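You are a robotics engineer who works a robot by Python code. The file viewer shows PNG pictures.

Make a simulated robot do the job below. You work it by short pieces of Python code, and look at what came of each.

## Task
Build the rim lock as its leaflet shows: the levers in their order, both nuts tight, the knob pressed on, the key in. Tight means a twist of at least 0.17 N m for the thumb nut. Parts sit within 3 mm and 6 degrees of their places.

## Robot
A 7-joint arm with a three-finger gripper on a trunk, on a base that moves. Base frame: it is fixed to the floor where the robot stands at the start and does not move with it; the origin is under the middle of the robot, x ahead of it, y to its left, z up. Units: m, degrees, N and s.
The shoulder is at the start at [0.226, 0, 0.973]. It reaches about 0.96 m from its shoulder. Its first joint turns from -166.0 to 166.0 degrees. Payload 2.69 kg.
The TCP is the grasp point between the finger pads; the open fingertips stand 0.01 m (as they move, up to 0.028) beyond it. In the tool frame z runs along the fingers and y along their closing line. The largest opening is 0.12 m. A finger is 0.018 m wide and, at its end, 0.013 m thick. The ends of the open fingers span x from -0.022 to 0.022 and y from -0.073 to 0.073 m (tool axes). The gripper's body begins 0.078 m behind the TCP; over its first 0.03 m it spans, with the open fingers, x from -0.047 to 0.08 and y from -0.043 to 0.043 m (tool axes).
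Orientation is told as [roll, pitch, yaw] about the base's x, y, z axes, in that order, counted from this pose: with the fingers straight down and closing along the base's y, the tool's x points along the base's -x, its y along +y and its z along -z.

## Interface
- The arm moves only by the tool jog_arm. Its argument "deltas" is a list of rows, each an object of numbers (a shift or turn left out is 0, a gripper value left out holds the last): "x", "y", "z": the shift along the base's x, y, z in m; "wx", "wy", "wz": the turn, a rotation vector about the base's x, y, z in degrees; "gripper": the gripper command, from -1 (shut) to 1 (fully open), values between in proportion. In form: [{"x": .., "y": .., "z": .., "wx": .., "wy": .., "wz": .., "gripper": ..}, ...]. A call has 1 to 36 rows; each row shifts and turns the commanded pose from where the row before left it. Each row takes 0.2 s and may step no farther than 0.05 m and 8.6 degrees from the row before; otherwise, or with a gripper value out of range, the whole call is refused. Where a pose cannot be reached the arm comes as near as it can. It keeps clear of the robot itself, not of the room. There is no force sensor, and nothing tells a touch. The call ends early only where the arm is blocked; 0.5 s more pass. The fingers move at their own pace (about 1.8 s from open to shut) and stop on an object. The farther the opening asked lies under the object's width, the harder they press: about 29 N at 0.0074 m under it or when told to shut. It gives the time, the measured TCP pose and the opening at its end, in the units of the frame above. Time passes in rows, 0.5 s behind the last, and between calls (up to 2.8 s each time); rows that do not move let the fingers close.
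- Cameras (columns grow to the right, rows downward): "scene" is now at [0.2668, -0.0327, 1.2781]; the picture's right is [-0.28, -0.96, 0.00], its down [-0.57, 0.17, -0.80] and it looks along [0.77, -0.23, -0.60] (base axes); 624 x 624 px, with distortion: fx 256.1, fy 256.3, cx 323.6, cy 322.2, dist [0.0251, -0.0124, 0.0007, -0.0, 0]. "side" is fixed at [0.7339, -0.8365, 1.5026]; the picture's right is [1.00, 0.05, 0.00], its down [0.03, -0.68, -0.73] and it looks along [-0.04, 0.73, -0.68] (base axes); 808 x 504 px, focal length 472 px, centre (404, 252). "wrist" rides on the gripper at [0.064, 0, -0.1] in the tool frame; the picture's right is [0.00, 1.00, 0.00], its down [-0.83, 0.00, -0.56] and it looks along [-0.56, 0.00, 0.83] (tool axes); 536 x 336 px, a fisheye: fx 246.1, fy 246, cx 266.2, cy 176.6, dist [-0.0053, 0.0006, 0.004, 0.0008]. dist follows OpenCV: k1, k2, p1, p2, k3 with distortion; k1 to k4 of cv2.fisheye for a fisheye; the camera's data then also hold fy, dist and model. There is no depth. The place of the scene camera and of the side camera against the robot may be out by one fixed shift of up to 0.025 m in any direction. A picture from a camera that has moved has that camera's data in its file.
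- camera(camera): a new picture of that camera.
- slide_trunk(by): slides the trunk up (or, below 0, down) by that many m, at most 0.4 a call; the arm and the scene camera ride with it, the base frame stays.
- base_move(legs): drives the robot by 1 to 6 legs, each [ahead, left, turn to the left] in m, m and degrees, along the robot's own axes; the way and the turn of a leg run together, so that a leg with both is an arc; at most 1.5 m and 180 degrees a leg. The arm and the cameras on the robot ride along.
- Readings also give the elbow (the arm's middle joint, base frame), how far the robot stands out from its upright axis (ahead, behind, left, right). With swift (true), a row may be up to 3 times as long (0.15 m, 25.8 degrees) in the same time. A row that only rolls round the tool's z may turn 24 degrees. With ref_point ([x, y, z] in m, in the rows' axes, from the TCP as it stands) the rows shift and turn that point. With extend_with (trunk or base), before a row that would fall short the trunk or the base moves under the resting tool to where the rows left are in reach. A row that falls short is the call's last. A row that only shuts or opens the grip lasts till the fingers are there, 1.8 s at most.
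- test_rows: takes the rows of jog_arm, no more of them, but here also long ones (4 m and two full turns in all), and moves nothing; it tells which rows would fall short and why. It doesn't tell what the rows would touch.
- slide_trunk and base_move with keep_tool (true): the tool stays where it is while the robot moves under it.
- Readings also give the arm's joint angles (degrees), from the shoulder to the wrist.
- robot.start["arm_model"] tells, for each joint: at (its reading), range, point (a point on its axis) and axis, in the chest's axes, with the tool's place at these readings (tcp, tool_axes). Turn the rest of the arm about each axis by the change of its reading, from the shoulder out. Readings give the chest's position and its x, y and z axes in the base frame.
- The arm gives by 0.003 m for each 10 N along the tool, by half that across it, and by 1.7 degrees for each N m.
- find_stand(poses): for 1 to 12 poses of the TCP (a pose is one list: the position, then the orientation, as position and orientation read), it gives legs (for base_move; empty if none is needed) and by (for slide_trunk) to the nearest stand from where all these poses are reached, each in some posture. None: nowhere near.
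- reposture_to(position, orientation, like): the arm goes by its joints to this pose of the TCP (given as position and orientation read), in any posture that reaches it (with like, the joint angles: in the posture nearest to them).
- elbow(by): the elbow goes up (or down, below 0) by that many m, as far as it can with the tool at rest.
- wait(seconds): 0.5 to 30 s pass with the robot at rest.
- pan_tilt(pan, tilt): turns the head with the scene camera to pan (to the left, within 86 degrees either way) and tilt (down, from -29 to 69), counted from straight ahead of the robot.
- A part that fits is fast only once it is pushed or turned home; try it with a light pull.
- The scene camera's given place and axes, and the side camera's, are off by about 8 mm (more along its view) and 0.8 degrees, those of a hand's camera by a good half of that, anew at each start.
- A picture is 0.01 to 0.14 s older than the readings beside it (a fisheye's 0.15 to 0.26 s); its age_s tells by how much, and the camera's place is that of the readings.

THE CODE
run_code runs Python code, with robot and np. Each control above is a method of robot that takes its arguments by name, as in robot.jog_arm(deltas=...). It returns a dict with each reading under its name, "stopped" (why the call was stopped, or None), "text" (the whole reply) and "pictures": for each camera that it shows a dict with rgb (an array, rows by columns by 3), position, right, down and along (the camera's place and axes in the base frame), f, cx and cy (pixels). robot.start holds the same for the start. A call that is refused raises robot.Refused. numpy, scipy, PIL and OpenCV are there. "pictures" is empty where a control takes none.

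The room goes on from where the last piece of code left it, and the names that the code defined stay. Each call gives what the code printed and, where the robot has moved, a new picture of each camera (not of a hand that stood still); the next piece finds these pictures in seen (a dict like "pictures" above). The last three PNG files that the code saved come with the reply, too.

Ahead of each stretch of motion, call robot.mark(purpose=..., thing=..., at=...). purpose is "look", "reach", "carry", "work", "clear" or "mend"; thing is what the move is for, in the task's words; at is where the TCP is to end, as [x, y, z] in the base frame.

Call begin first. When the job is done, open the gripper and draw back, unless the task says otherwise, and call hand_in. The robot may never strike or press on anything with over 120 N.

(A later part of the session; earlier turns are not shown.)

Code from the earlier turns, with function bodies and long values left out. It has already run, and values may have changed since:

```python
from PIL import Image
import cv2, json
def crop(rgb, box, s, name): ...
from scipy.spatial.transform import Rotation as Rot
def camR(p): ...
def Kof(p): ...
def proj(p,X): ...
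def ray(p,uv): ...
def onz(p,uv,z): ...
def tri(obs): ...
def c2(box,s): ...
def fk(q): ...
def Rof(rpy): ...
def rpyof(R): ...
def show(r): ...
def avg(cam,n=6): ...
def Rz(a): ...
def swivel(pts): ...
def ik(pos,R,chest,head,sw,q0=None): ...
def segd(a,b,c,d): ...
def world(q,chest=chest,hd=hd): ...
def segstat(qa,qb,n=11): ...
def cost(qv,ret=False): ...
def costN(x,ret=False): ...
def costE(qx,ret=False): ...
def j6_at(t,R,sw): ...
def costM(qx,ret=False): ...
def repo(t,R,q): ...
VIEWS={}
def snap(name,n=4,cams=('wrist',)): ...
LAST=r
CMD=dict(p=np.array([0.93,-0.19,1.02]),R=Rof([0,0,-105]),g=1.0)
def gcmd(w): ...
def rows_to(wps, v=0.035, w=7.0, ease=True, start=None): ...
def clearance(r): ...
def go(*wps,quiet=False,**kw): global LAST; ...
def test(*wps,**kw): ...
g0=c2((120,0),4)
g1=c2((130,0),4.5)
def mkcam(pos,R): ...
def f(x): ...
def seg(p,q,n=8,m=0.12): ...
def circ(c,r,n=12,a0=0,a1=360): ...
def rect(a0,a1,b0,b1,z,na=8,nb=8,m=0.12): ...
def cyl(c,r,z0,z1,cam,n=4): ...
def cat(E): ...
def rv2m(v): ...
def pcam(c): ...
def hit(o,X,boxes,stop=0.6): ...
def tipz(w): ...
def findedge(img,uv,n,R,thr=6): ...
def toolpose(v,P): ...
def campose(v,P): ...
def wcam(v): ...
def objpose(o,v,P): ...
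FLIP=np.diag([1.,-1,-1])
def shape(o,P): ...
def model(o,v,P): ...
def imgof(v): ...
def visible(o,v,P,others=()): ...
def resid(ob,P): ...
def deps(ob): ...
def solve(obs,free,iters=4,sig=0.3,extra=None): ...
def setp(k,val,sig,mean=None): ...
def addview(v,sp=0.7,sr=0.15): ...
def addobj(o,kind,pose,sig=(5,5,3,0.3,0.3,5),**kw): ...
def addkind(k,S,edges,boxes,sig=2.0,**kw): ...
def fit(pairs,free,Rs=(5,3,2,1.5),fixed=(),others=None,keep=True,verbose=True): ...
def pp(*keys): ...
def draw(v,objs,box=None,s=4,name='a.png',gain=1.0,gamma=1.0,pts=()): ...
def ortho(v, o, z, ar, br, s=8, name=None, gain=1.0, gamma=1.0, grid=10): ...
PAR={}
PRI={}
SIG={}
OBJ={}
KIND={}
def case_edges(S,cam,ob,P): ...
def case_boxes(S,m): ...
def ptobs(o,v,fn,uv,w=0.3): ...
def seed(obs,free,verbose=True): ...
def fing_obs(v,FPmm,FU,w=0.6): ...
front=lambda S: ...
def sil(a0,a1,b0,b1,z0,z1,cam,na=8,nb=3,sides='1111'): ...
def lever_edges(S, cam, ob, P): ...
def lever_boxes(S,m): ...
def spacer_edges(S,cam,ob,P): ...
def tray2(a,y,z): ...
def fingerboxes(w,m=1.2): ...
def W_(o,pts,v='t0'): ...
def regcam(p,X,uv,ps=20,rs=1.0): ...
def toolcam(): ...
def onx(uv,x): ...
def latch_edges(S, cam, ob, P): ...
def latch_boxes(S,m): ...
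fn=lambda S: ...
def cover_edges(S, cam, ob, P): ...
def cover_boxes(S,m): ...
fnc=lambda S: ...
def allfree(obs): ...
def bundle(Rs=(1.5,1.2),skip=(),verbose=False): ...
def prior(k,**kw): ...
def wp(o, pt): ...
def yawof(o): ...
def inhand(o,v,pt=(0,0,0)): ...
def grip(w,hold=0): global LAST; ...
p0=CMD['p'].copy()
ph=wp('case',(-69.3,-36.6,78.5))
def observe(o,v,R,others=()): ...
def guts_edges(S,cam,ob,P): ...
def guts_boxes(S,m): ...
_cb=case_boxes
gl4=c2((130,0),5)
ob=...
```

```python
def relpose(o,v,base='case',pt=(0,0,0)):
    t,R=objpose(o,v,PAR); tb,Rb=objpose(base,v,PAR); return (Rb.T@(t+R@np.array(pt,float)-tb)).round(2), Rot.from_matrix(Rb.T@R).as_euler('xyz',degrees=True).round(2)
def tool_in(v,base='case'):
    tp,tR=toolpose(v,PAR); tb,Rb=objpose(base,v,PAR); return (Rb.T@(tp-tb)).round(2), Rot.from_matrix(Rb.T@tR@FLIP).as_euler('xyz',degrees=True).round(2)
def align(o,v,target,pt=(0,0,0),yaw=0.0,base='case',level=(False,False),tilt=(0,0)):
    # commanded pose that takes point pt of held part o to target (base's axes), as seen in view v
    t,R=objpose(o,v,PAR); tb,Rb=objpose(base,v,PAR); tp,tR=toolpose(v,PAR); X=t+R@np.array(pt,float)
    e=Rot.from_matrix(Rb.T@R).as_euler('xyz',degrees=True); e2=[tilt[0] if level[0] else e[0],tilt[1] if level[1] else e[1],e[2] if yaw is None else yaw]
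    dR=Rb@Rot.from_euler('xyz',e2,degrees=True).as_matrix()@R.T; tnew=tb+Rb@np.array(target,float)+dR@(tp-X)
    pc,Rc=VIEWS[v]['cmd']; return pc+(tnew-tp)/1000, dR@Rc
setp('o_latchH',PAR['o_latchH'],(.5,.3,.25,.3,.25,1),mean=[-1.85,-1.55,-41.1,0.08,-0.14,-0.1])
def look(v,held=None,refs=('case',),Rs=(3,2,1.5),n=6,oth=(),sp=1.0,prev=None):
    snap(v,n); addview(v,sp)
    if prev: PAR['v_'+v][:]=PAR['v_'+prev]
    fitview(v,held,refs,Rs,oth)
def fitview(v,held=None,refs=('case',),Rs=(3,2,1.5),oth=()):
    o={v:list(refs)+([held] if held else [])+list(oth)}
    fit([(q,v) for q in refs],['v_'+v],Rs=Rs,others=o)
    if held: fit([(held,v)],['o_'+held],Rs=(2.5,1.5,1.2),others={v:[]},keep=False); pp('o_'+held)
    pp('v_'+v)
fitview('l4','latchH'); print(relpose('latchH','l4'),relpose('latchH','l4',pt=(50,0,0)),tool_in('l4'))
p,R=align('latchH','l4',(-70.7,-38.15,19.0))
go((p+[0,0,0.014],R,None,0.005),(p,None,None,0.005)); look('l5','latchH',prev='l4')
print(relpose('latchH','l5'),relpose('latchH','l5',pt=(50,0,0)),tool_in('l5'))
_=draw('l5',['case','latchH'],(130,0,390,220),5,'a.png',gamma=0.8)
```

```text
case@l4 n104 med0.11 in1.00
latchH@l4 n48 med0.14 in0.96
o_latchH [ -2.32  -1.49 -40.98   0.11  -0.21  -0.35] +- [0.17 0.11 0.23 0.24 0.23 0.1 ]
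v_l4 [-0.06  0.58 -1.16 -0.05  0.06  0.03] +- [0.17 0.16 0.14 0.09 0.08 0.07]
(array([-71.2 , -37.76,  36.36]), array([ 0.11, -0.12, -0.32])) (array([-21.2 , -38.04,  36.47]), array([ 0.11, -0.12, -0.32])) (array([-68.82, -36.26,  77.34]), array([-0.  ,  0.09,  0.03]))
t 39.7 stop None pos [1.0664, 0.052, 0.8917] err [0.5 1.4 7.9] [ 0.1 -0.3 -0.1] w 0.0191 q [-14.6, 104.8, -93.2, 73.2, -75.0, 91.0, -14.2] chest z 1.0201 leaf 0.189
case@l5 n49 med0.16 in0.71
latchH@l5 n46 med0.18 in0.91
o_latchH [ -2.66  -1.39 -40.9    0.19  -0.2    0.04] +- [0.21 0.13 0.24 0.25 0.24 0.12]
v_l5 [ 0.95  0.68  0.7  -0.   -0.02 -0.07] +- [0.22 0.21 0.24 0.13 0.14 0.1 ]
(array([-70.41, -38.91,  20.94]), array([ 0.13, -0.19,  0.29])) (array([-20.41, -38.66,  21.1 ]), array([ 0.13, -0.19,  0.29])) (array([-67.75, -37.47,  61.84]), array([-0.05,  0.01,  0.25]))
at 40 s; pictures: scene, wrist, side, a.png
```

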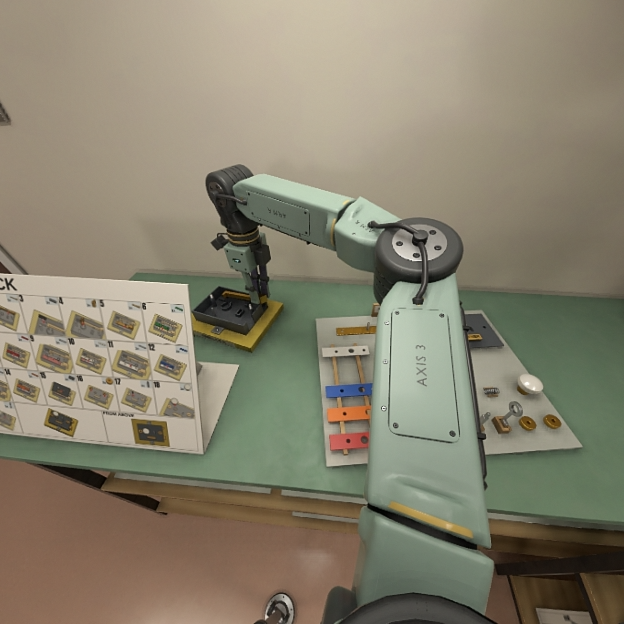

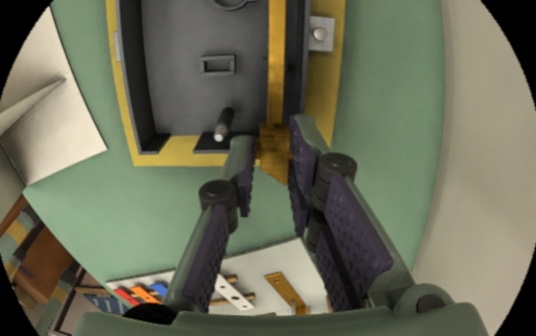

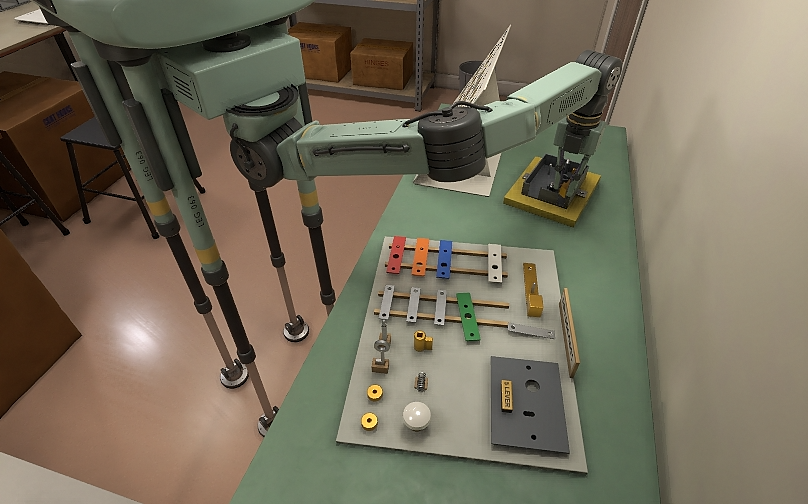

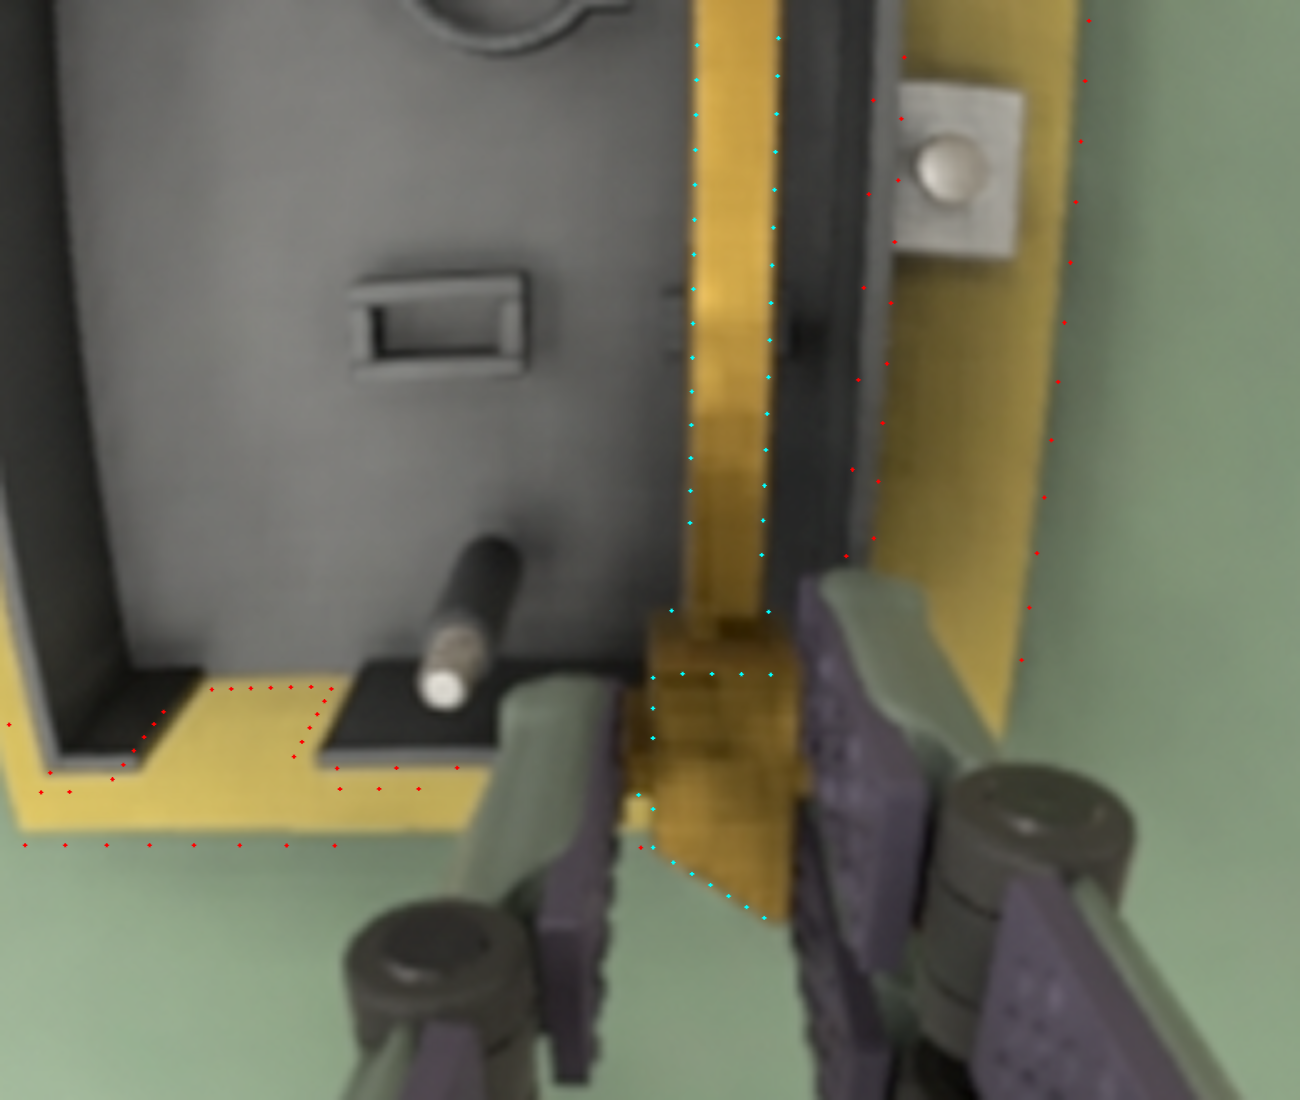

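```python
def reseed(v,sp=1.0):
    # start the view's pose from the readings
    r=VIEWS[v]['read']; d=(np.array(r['position'])-VIEWS[v]['cmd'][0])*1000
    big=np.abs(d)>2.5; m=np.r_[np.where(big,d,0),0,0,0]
    setp('v_'+v,np.r_[np.where(big,d,0.5*d),0,0,0],[sp*(2 if big.any() else 1)]*3+[0.15*(3 if big.any() else 1)]*3,mean=m)
reseed('l5'); PRI['o_latchH'][1][:]=(1,.3,1.5,.5,1,1)
fitview('l5','latchH',Rs=(4,3,2,1.5)); print(relpose('latchH','l5'),relpose('latchH','l5',pt=(50,0,0)),tool_in('l5'))
print(LAST['text'])
snap('l5',4,('side','scene'))
draw('l5',['case','latchH'],(200,80,330,200),9,'a.png',gamma=0.8)
crop(VIEWS['l5_side']['rgb'],(530,150,610,220),14,'b.png'); _=crop(VIEWS['l5_scene']['rgb'],(215,275,290,340),14,'c.png')
```

```text
case@l5 n105 med0.09 in1.00
latchH@l5 n46 med0.12 in0.91
o_latchH [ -2.05  -1.45 -39.47   0.15  -0.06   0.16] +- [0.52 0.13 0.8  0.36 0.75 0.12]
v_l5 [ 0.15  2.75  8.88  0.01 -0.31 -0.25] +- [0.2  0.2  0.16 0.12 0.09 0.08]
(array([-68.28, -37.42,  30.56]), array([-0.14, -0.2 ,  0.22])) (array([-18.28, -37.23,  30.73]), array([-0.14, -0.2 ,  0.22])) (array([-66.33, -35.77,  70.02]), array([-0.29, -0.14,  0.07]))
clock: 39.7
position: [1.0664, 0.052, 0.8917]
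orientation: [0.2, 0.2, -118.8]
gripper_width: 0.0191
joint angles: [-14.6, 104.8, -93.2, 73.2, -75.0, 91.0, -14.2]
elbow: [0.7973, -0.1906, 1.1095]
joints allow a turn about the tool's z of: [190.0, -150.0]
trunk travel left (down, up): [-0.6, 0.013]
robot x, y, heading: [0.2953, 0.0839, -40.5]
stands out: [0.651, 0.306, 0.568, 0.306]
chest position: [0.3896, -0.0011, 1.0201]
chest axes: [[0.7589, -0.6512, 0.0011], [0.6512, 0.7589, 0.0007], [-0.0013, 0.0002, 1.0]]
head pan, tilt: [32.1, 45.1]
at 40 s; pictures: a.png, b.png, c.png
```

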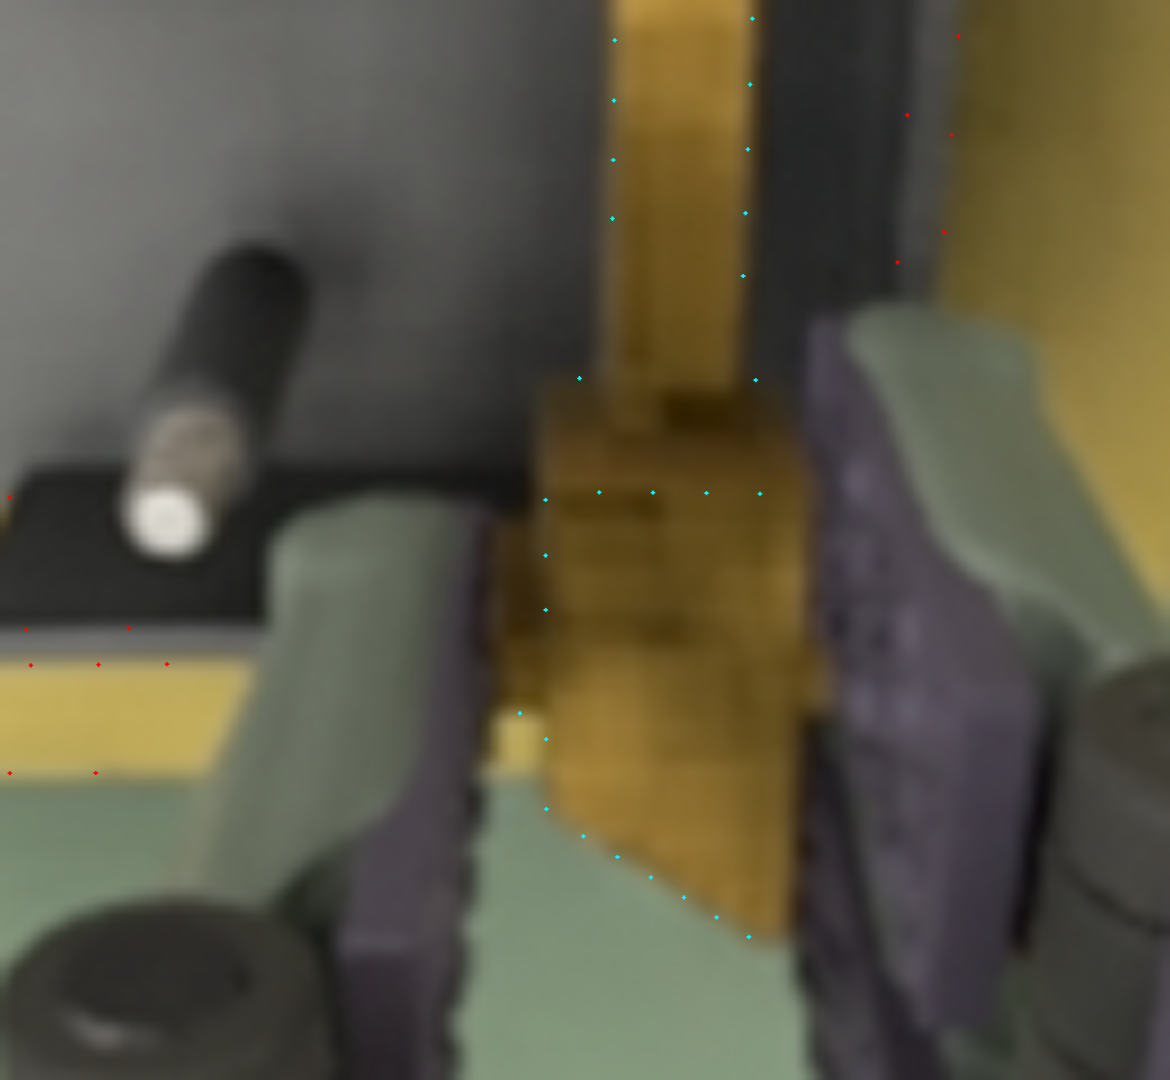

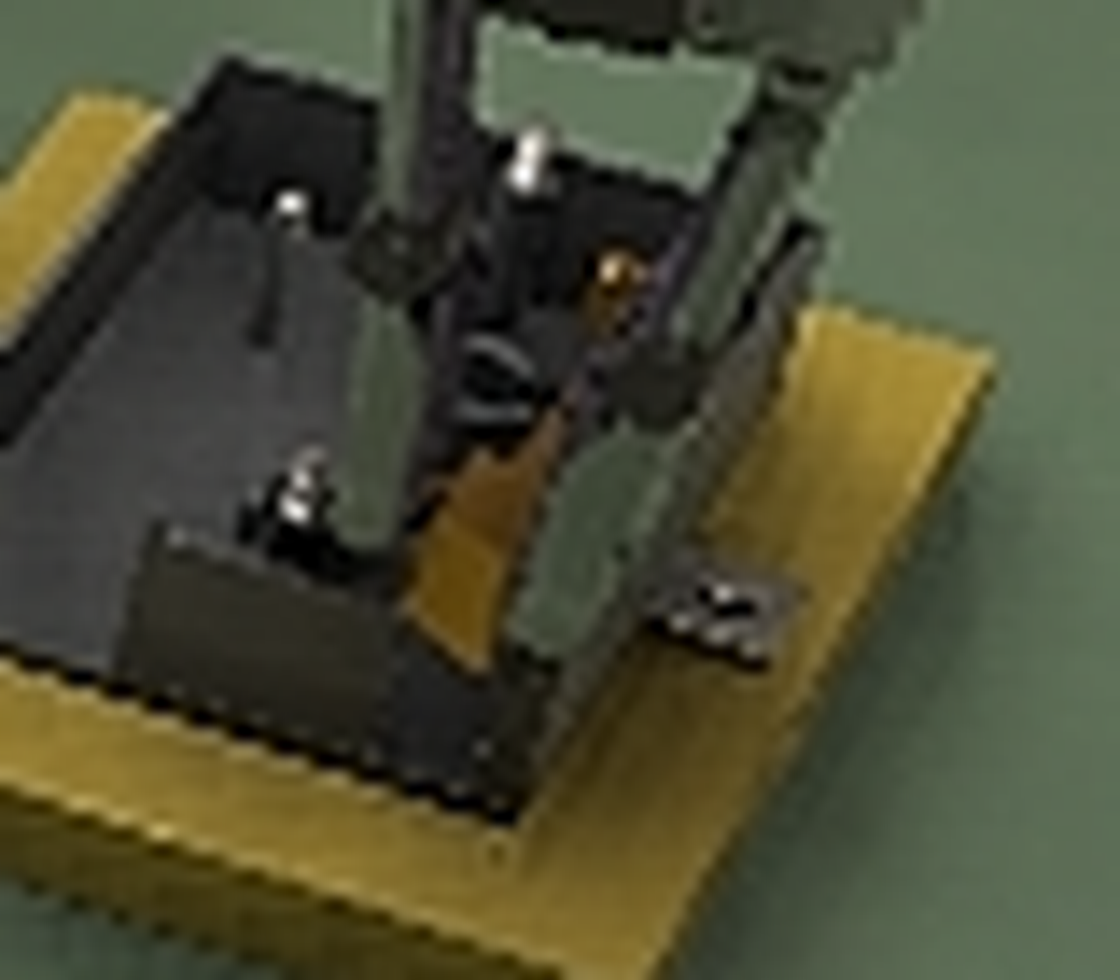

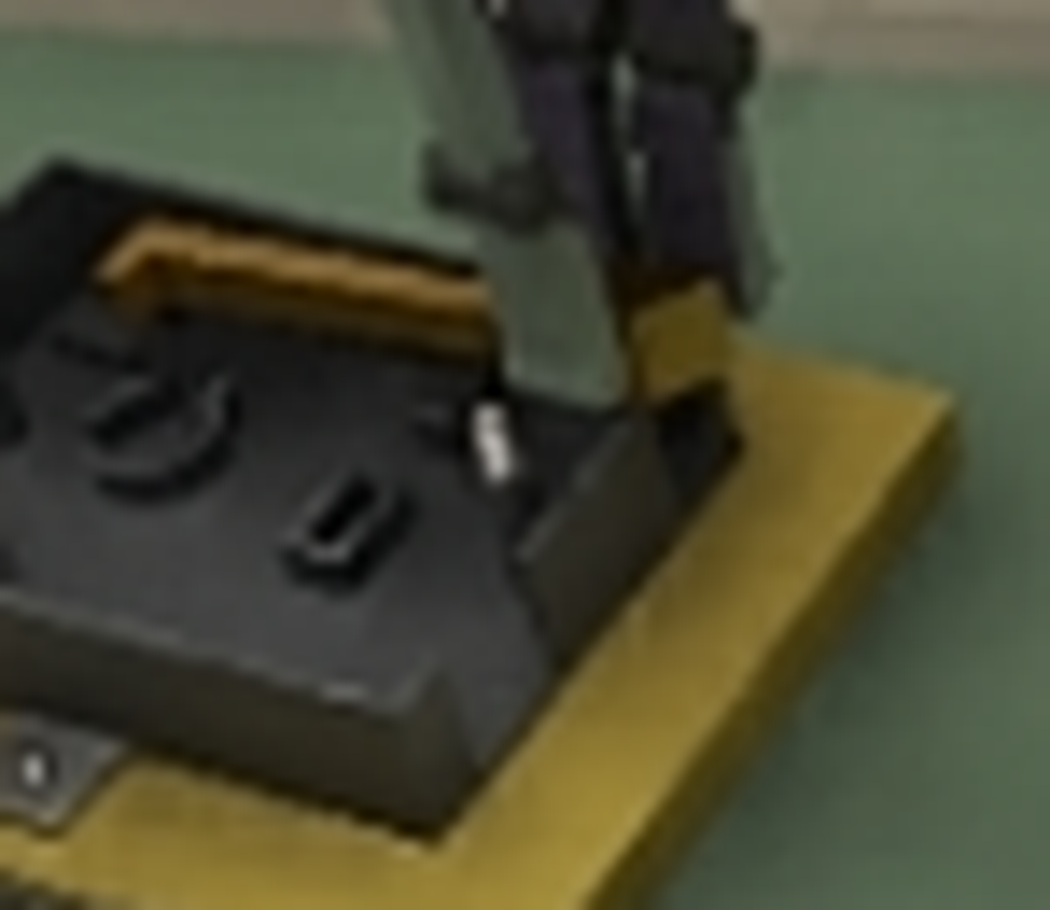

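```python
robot.mark(purpose='mend',thing='latch',at=[float(v) for v in CMD['p']+[0,0,0.0105]])
go((CMD['p']+[0,0,0.0105],None,None,0.006)); 
setp('o_latchH',PAR['o_latchH'],(1,.3,.3,1.5,.7,1),mean=[-2,-1.55,-39.8,0,0,0])
look('l6','latchH',prev='l4',Rs=(4,3,2,1.5))
print(relpose('latchH','l6'),relpose('latchH','l6',pt=(50,0,0)),tool_in('l6'))
C=shape('case',PAR)
_=draw('l6',['case','latchH'],(200,80,330,200),9,'a.png',gamma=0.8,pts=W_('case',[(a,C[g],C['H']) for a in(-75,-72) for g in('g3','g4')]))
```

```text
t 40.4 stop None pos [1.0651, 0.0507, 0.8925] err [-0.8  0.1 -1.8] [ 0.1  0.2 -0.1] w 0.0191 q [-14.5, 104.9, -93.2, 73.1, -74.8, 91.4, -14.4] chest z 1.0191 leaf 0.192
case@l6 n104 med0.08 in1.00
latchH@l6 n49 med0.20 in0.84
o_latchH [ -2.54  -1.38 -39.68  -0.11   0.34   0.27] +- [0.3  0.12 0.29 0.38 0.63 0.11]
v_l6 [ 0.57  2.25 -2.31 -0.02 -0.05 -0.18] +- [0.17 0.16 0.14 0.09 0.07 0.06]
(array([-69.11, -37.83,  29.66]), array([-0.2 ,  0.35,  0.41])) (array([-19.11, -37.47,  29.35]), array([-0.2 ,  0.35,  0.41])) (array([-66.56, -36.38,  69.33]), array([-0.09,  0.01,  0.14]))
at 40 s; pictures: scene, wrist, side, a.png
```

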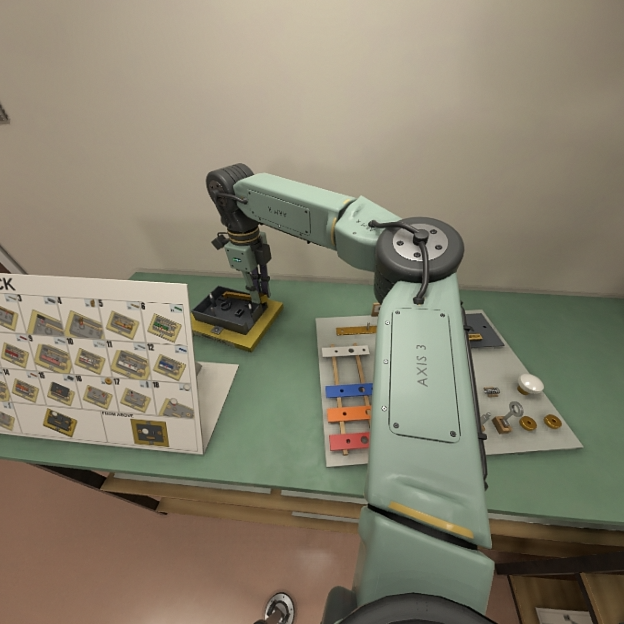

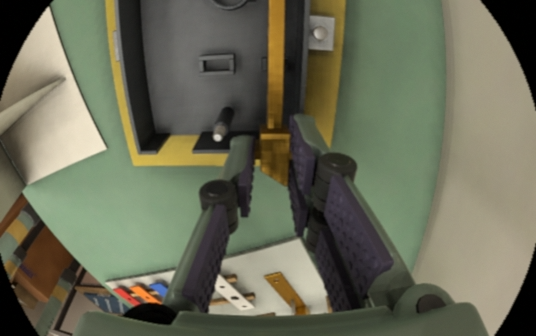

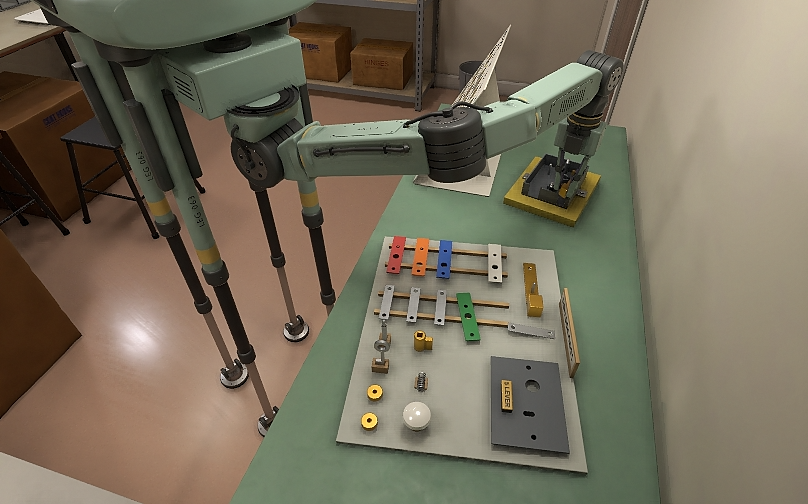

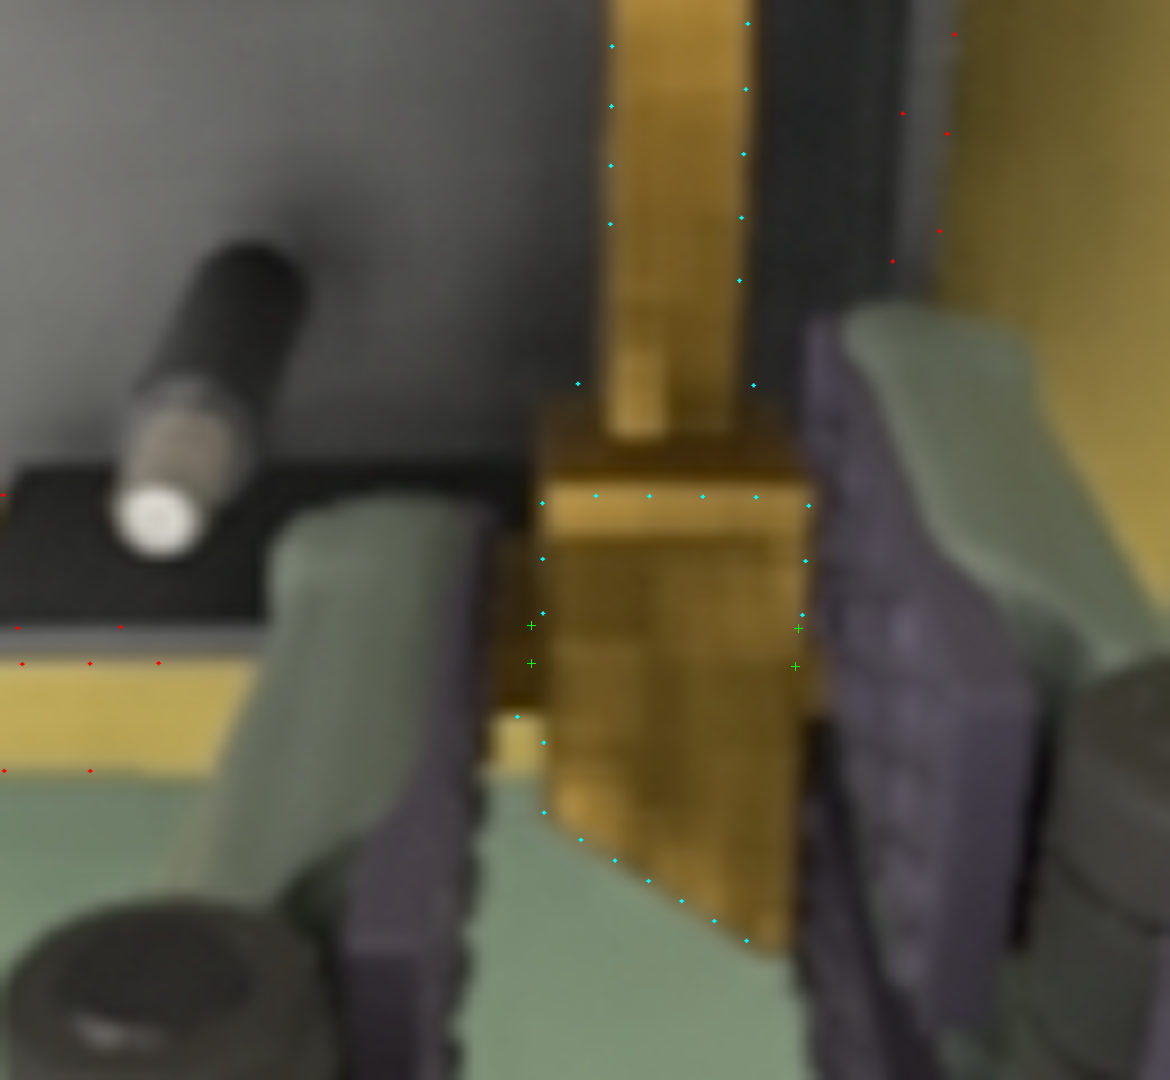

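```python
snap('l6',4,('side','scene'))
PRI['o_latchH'][1][:]=(2,.3,2,1.5,8,1)
for th in (0,4,8):
    PAR['o_latchH'][:]=[-2.3-13.5*np.radians(th),-1.45,-39.8,0,th,0.2]
    fit([('latchH','l6')],['o_latchH'],Rs=(2.5,1.5,1.2),others={'l6':[]},keep=False); pp('o_latchH')
print(relpose('latchH','l6'),relpose('latchH','l6',pt=(-5,0,0)),relpose('latchH','l6',pt=(111,0,0)))
def side_by(views,box,s,name,gain=1,gamma=1):
    ims=[cv2.resize(VIEWS[v]['rgb'][box[1]:box[3],box[0]:box[2]],None,fx=s,fy=s,interpolation=cv2.INTER_CUBIC) for v in views]
    Image.fromarray((255*np.clip(np.hstack(ims)*gain/255.,0,1)**gamma).astype(np.uint8)).save(name)
side_by(['l5_side','l6_side'],(545,155,600,215),13,'b.png',gamma=.75); side_by(['l5_scene','l6_scene'],(218,280,280,330),12,'c.png',gamma=.75)
side_by(['l3','l4','l5','l6'],(245,100,300,195),7,'a.png',gamma=.7)
```

```text
latchH@l6 n47 med0.08 in0.96
o_latchH [ -2.23  -1.34 -37.62   0.22   3.38   0.21] +- [0.64 0.13 0.79 0.47 0.91 0.14]
latchH@l6 n47 med0.08 in0.96
o_latchH [ -2.23  -1.34 -37.62   0.22   3.38   0.21] +- [0.64 0.13 0.79 0.47 0.91 0.14]
latchH@l6 n47 med0.09 in0.96
o_latchH [ -2.23  -1.34 -37.62   0.22   3.38   0.21] +- [0.64 0.13 0.79 0.47 0.91 0.14]
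(array([-68.79, -37.78,  31.71]), array([0.13, 3.39, 0.35])) (array([-73.78, -37.81,  32.01]), array([0.13, 3.39, 0.35])) (array([ 42.01, -37.11,  25.15]), array([0.13, 3.39, 0.35]))
at 40 s; pictures: b.png, c.png, a.png
```

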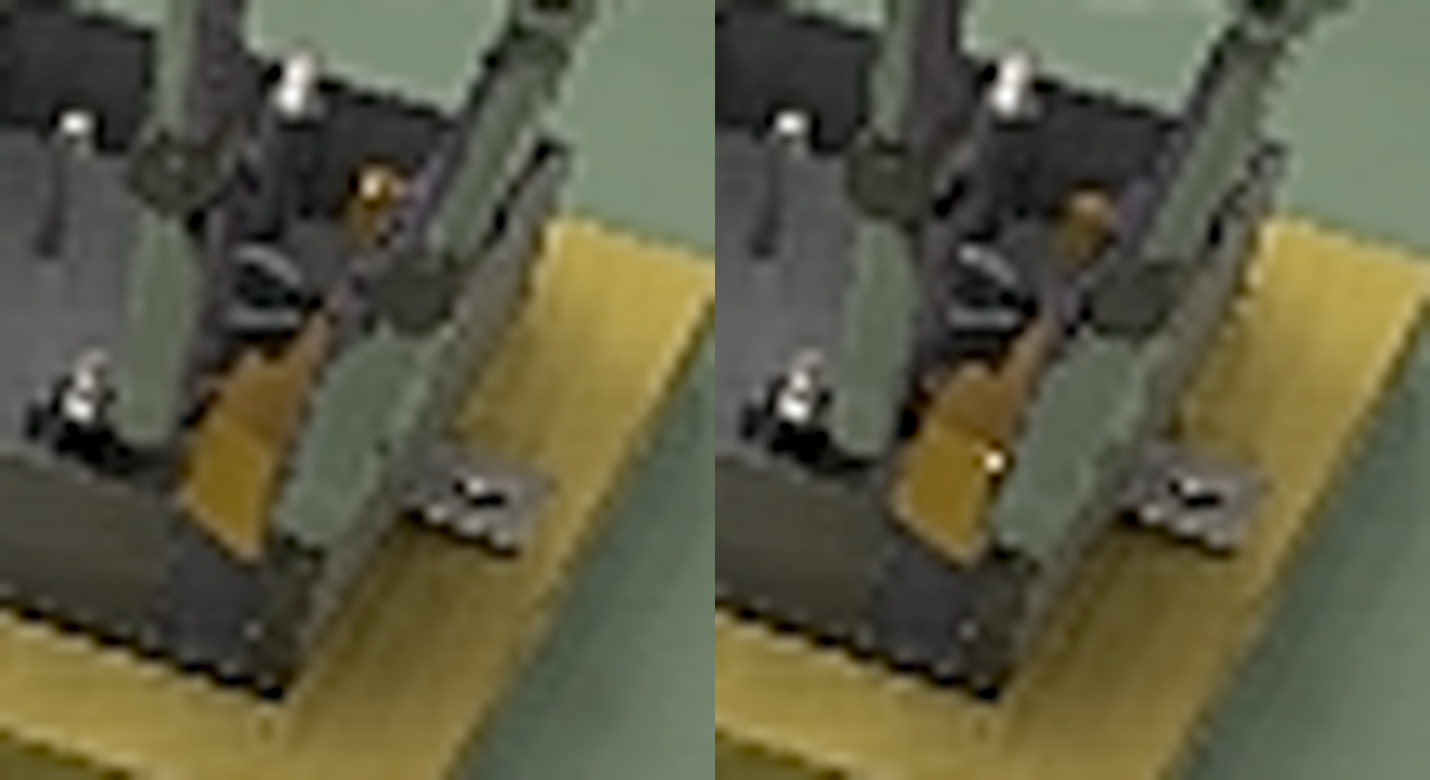

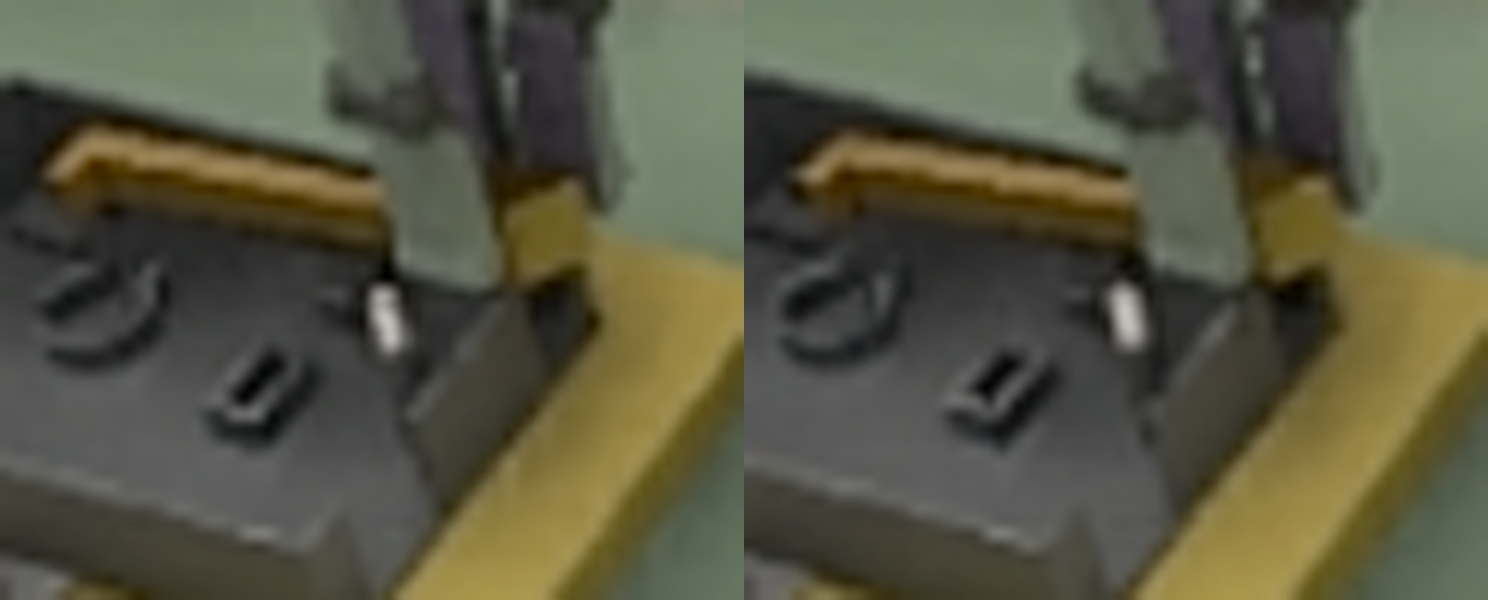

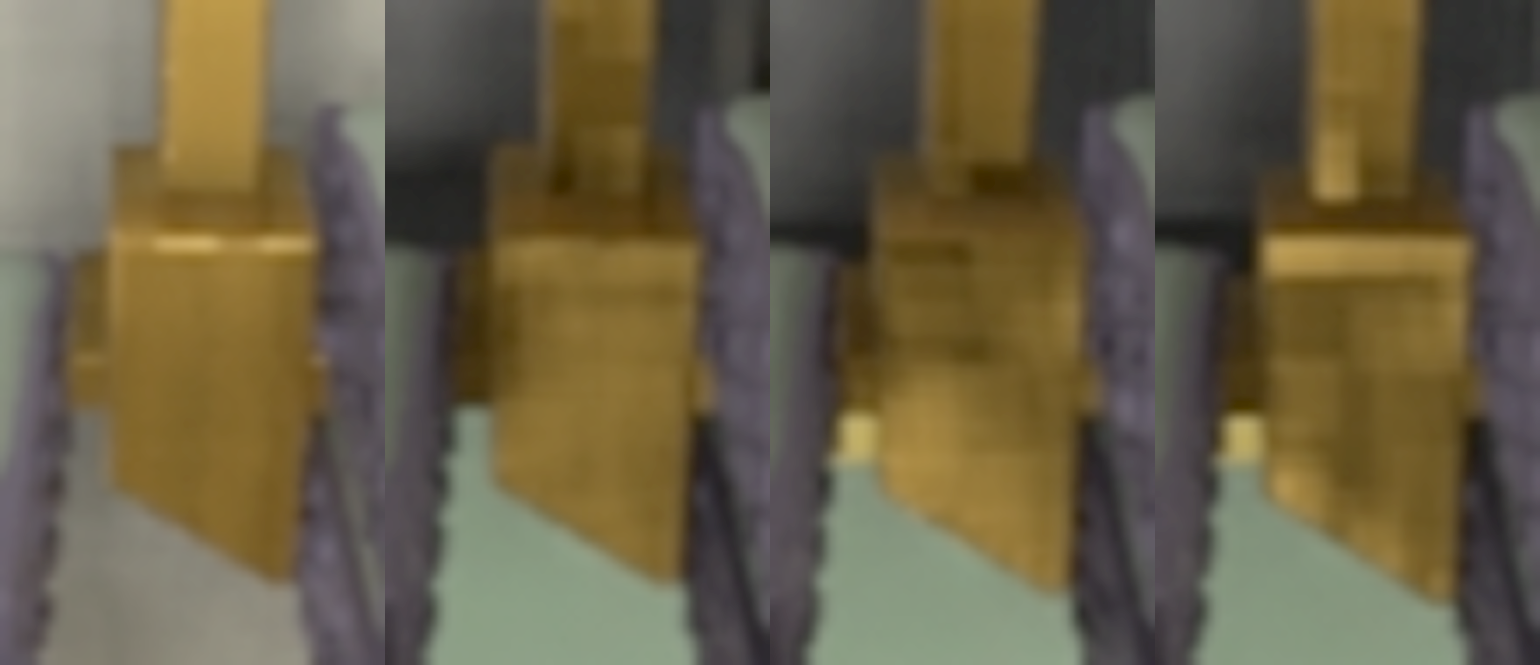

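```python
setp('o_latchH',[-3.84,-1.45,-39.4,0,7.5,0.2],(.5,.3,.3,.7,.7,1))
fitview('l6','latchH'); print(relpose('latchH','l6'))
def nudge(d,base='case',R=None,step=0.005,**kw):
    Rb=objpose(base,'t0',PAR)[1]; return go((CMD['p']+Rb@np.array(d,float)/1000,R,None,step),**kw)
nudge((0.3,-0.8,1.0),R=Rz(-0.3)@CMD['R']); look('l7','latchH',prev='l6')
print(relpose('latchH','l7'),relpose('latchH','l7',pt=(50,0,0)),tool_in('l7'))
def devs(vs):
    for v in vs:
        p=VIEWS[v]; r=p['read']; A=np.array(r['chest axes']).T; t,R,_,_=fk(np.array(r['joint angles'])); t=A@t+r['chest position']
        print(v,'vis',PAR['v_'+v].round(2),'read',((r['position']-p['cmd'][0])*1000).round(1),'fk',((t-p['cmd'][0])*1000).round(1),r['chest position'])
devs(['t0','c0','c1','l0','l1','l2','l4','l5','l6','l7'])
```

```text
case@l6 n104 med0.08 in1.00
latchH@l6 n46 med0.11 in0.96
o_latchH [ -4.25  -1.32 -39.27   1.39   6.55  -0.02] +- [0.25 0.12 0.27 0.38 0.54 0.11]
v_l6 [ 0.57  2.25 -2.31 -0.02 -0.05 -0.18] +- [0.17 0.16 0.14 0.09 0.07 0.06]
(array([-70.81, -37.77,  30.06]), array([1.31, 6.56, 0.19]))
t 40.9 stop None pos [1.0664, 0.0505, 0.8942] err [-0.4  0.1 -1.1] [-0.1  0.   0.2] w 0.0191 q [-14.5, 105.0, -93.1, 73.0, -74.7, 91.5, -14.4] chest z 1.0194 leaf 0.192
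case@l7 n104 med0.08 in1.00
latchH@l7 n47 med0.10 in0.96
o_latchH [ -4.25  -1.32 -39.26   1.45   6.54  -0.02] +- [0.25 0.12 0.27 0.38 0.54 0.11]
v_l7 [-0.52  1.32 -2.89 -0.1  -0.02  0.08] +- [0.17 0.16 0.14 0.09 0.08 0.07]
(array([-71.92, -38.06,  30.5 ]), array([1.36, 6.63, 0.15])) (array([-22.25, -37.93,  24.73]), array([1.36, 6.63, 0.15])) (array([-67.6 , -36.67,  69.75]), array([-0.1,  0.1,  0.1]))
t0 vis [-0.08  1.04  0.01  0.11  0.19 -0.09] read [ 1.2  0.4 -0.4] fk [-0.8 -0.3 -1.2] [0.3901, -0.0018, 1.0228]
c0 vis [ 0.17 -0.76  0.22 -0.11 -0.02  0.27] read [ 1.8 -0.2 -0.6] fk [ 0.4  0.1 -0.5] [0.39, -0.0017, 1.0227]
c1 vis [ 0.25  0.16  0.11 -0.09 -0.09 -0.01] read [-0.2 -0.4  1.3] fk [ 0.2 -1.7 -0.1] [0.39, -0.0018, 1.0227]
l0 vis [ 0.5   0.37 -0.03 -0.01 -0.08  0.11] read [-0.6 -1.3 -1.6] fk [-0.5 -1.5 -1.3] [0.39, -0.0018, 1.0227]
l1 vis [-0.72 -0.89 -0.12  0.03  0.01 -0.11] read [ 0.2 -1.5 -1.3] fk [-0.8 -1.9 -1.9] [0.39, -0.0018, 1.0227]
l2 vis [-0.67 -0.42 -0.88 -0.14 -0.06  0.1 ] read [-0.8 -1.2 -0.2] fk [ 0.2 -1.2 -0.8] [0.3915, -0.0015, 1.0201]
l4 vis [-0.06  0.58 -1.16 -0.05  0.06  0.03] read [-0.4 -1.4 -0.7] fk [ 0.3 -0.3 -0.5] [0.3916, -0.0015, 1.02]
l5 vis [ 0.15  2.75  8.88  0.01 -0.31 -0.25] read [0.5 1.4 7.9] fk [-0.1  1.8  9.1] [0.3896, -0.0011, 1.0201]
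l6 vis [ 0.57  2.25 -2.31 -0.02 -0.05 -0.18] read [-0.8  0.1 -1.8] fk [ 0.8 -1.1 -2.4] [0.3915, -0.0016, 1.0191]
l7 vis [-0.52  1.32 -2.89 -0.1  -0.02  0.08] read [-0.4  0.1 -1.1] fk [-0.  -0.6 -1.4] [0.3914, -0.0014, 1.0194]
at 41 s; pictures: scene, wrist, side
```

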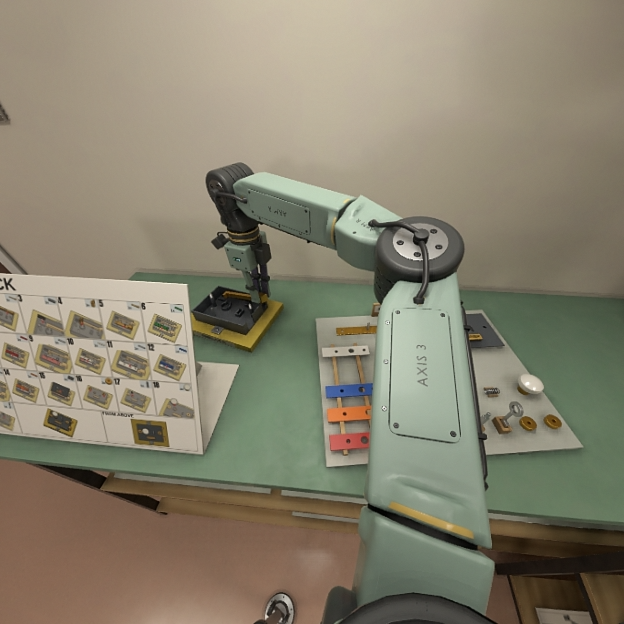

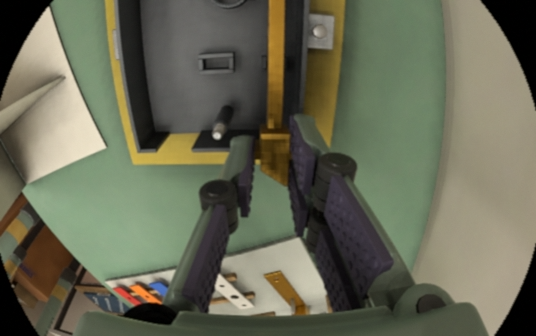

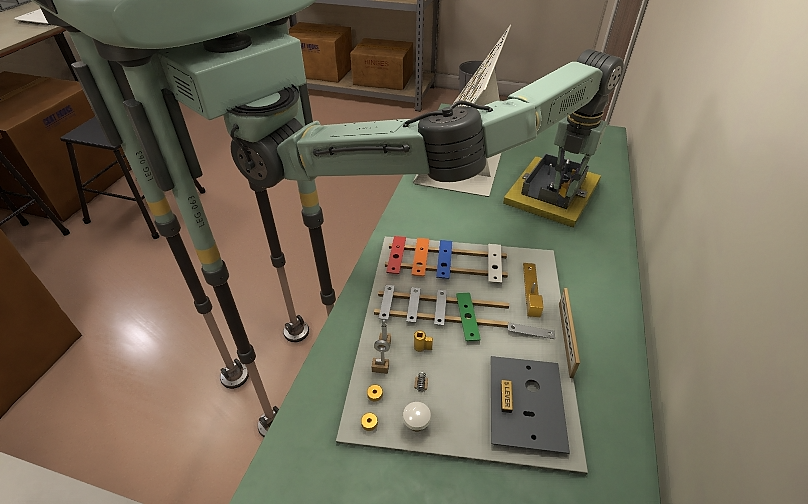

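```python
addview('l3'); PAR['v_l3'][:]=PAR['v_l2']; fit([('cover','l3')],['v_l3'],Rs=(2,1.5)); fit([('cover','l2')],['v_l2'],Rs=(2,1.5)); pp('v_l2','v_l3')
robot.mark(purpose='carry',thing='latch',at=[float(v) for v in wp('case',(-66.5,-36.8,58.5))])
def Rb_(base='case'): return objpose(base,'t0',PAR)[1]
def dc(d,base='case'): return Rb_(base)@np.array(d,float)/1000
go((CMD['p']+dc((1.6,-0.3,0)),None,None),(CMD['p']+dc((1.6,-0.3,-3)),None,None,0.002)); look('l8','latchH',prev='l7')
print(relpose('latchH','l8'),relpose('latchH','l8',pt=(50,0,0)),tool_in('l8'))
```

```text
cover@l3 n116 med0.09 in0.99
cover@l2 n111 med0.07 in0.99
v_l2 [-0.2  -0.67 -1.18 -0.18 -0.04  0.15] +- [0.12 0.19 0.22 0.07 0.07 0.08]
v_l3 [-0.2  -0.76 -1.33 -0.18 -0.05  0.11] +- [0.12 0.19 0.22 0.07 0.07 0.08]
t 41.8 stop None pos [1.0684, 0.0517, 0.8927] err [0.6 0.  0.4] [-0.   0.   0.2] w 0.0191 q [-14.9, 104.8, -93.3, 72.5, -74.9, 91.4, -14.6] chest z 1.0195 leaf 0.191
case@l8 n108 med0.07 in0.96
latchH@l8 n46 med0.09 in0.98
o_latchH [ -4.26  -1.37 -39.27   1.45   6.58   0.03] +- [0.25 0.11 0.27 0.38 0.53 0.11]
v_l8 [ 0.19  1.41 -0.23 -0.   -0.08  0.02] +- [0.16 0.15 0.13 0.08 0.07 0.06]
(array([-69.83, -38.99,  30.14]), array([1.36, 6.56, 0.14])) (array([-20.16, -38.87,  24.43]), array([1.36, 6.56, 0.14])) (array([-65.58, -37.55,  69.41]), array([-0.1 , -0.01,  0.04]))
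at 42 s; pictures: scene, wrist, side
```

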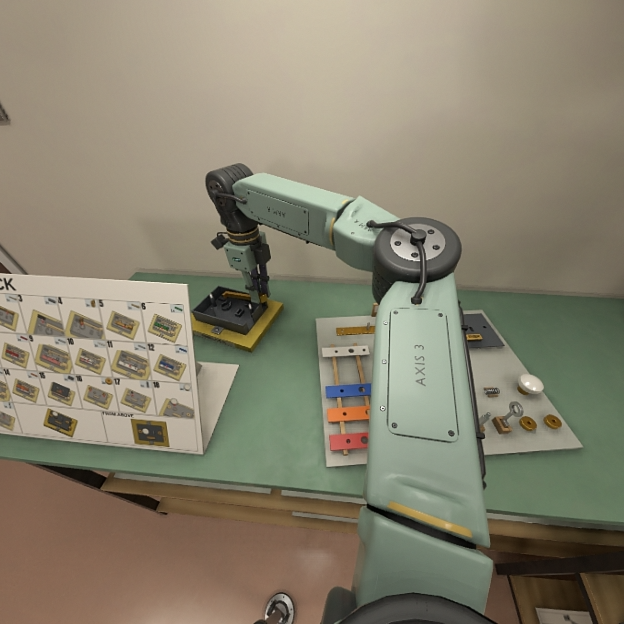

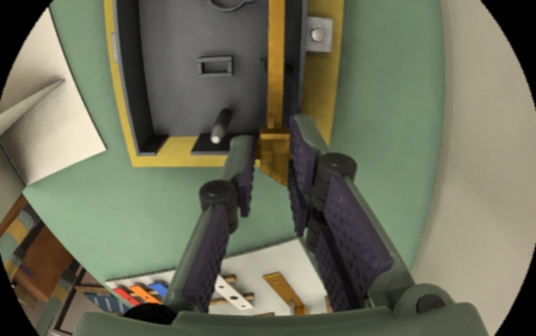

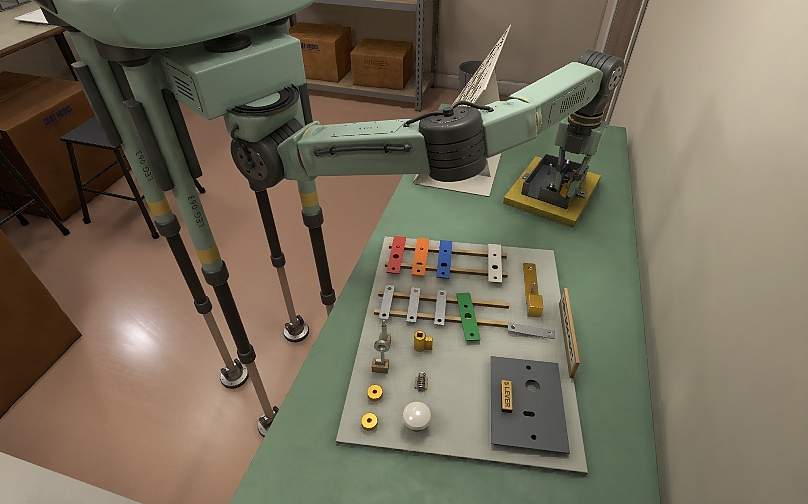

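```python
p=CMD['p'].copy()
go((p+dc((0,0.4,-1.5)),None,None),(p+dc((-0.3,0.9,-2.0)),None,None),(p+dc((-0.5,1.4,-2.5)),None,None)); look('l9','latchH',prev='l8')
print(relpose('latchH','l9'),relpose('latchH','l9',pt=(50,0,0)),tool_in('l9'))
```

```text
t 42.6 stop None pos [1.0677, 0.0516, 0.8877] err [ 1.4 -0.3 -2.1] [-0.   0.1  0.2] w 0.0191 q [-14.8, 104.6, -93.4, 73.0, -75.0, 91.2, -14.3] chest z 1.0193 leaf 0.19
case@l9 n105 med0.08 in1.00
latchH@l9 n47 med0.11 in0.96
o_latchH [ -4.24  -1.29 -39.26   1.54   6.54  -0.03] +- [0.25 0.12 0.27 0.38 0.54 0.11]
v_l9 [ 0.8   1.5  -0.46 -0.1  -0.02  0.07] +- [0.18 0.17 0.14 0.09 0.08 0.07]
(array([-70.  , -38.01,  27.43]), array([1.45, 6.63, 0.14])) (array([-20.33, -37.89,  21.66]), array([1.45, 6.63, 0.14])) (array([-65.7 , -36.65,  66.68]), array([-0.1 ,  0.1 ,  0.09]))
at 43 s; pictures: scene, wrist, side
```

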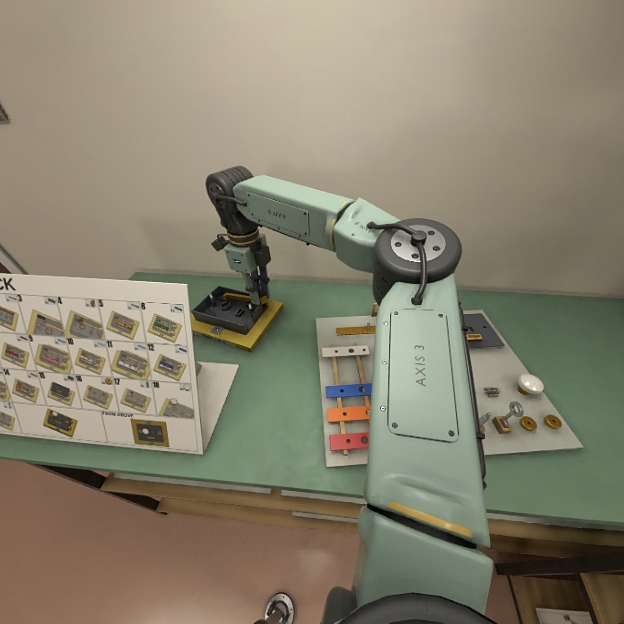

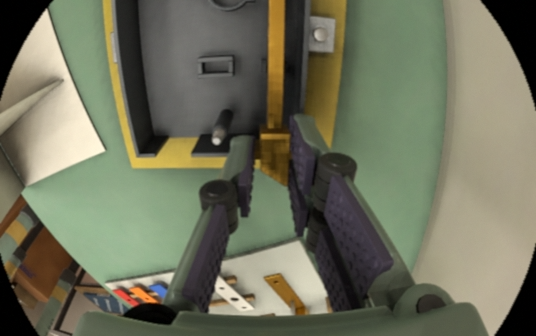

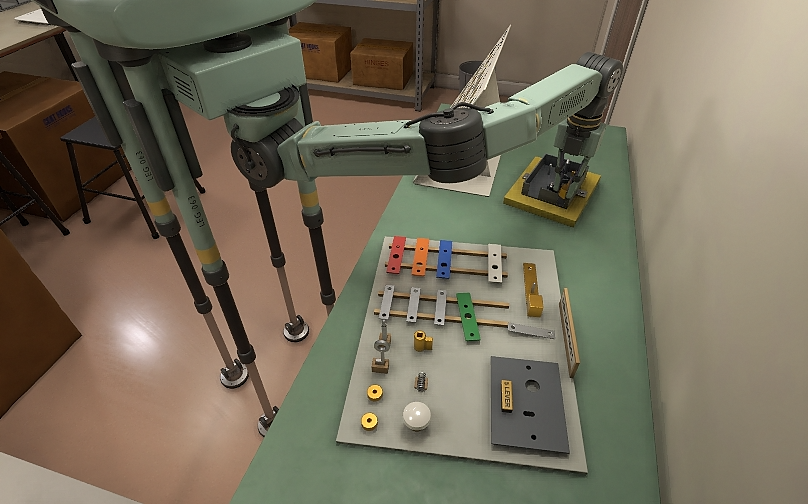

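```python
nudge((-0.6,-0.1,-8.0),step=0.003); look('l10','latchH',prev='l9')
print(relpose('latchH','l10'),relpose('latchH','l10',pt=(50,0,0)),relpose('latchH','l10',pt=(111,0,0)),tool_in('l10'))
_=draw('l10',['case','guts','latchH'],(200,0,330,200),6,'a.png',gamma=0.7)
```

```text
t 43.4 stop None pos [1.0666, 0.0507, 0.8842] err [ 0.5 -0.7  2.4] [ 0.4 -0.1  0.1] w 0.0191 q [-14.3, 104.2, -93.5, 73.7, -75.3, 90.4, -14.1] chest z 1.0196 leaf 0.19
case@l10 n97 med0.13 in0.97
latchH@l10 n46 med0.11 in0.98
o_latchH [ -4.27  -1.31 -39.23   1.6    6.61  -0.02] +- [0.25 0.11 0.27 0.38 0.54 0.11]
v_l10 [ 0.38  1.67  2.71  0.06 -0.1   0.05] +- [0.16 0.15 0.15 0.09 0.08 0.07]
(array([-70.58, -37.67,  22.61]), array([1.52, 6.53, 0.13])) (array([-20.9 , -37.55,  16.92]), array([1.52, 6.53, 0.13])) (array([ 39.7 , -37.41,   9.99]), array([1.52, 6.53, 0.13])) (array([-66.36, -36.29,  61.85]), array([-0.09, -0.08,  0.07]))
at 43 s; pictures: scene, wrist, side, a.png
```

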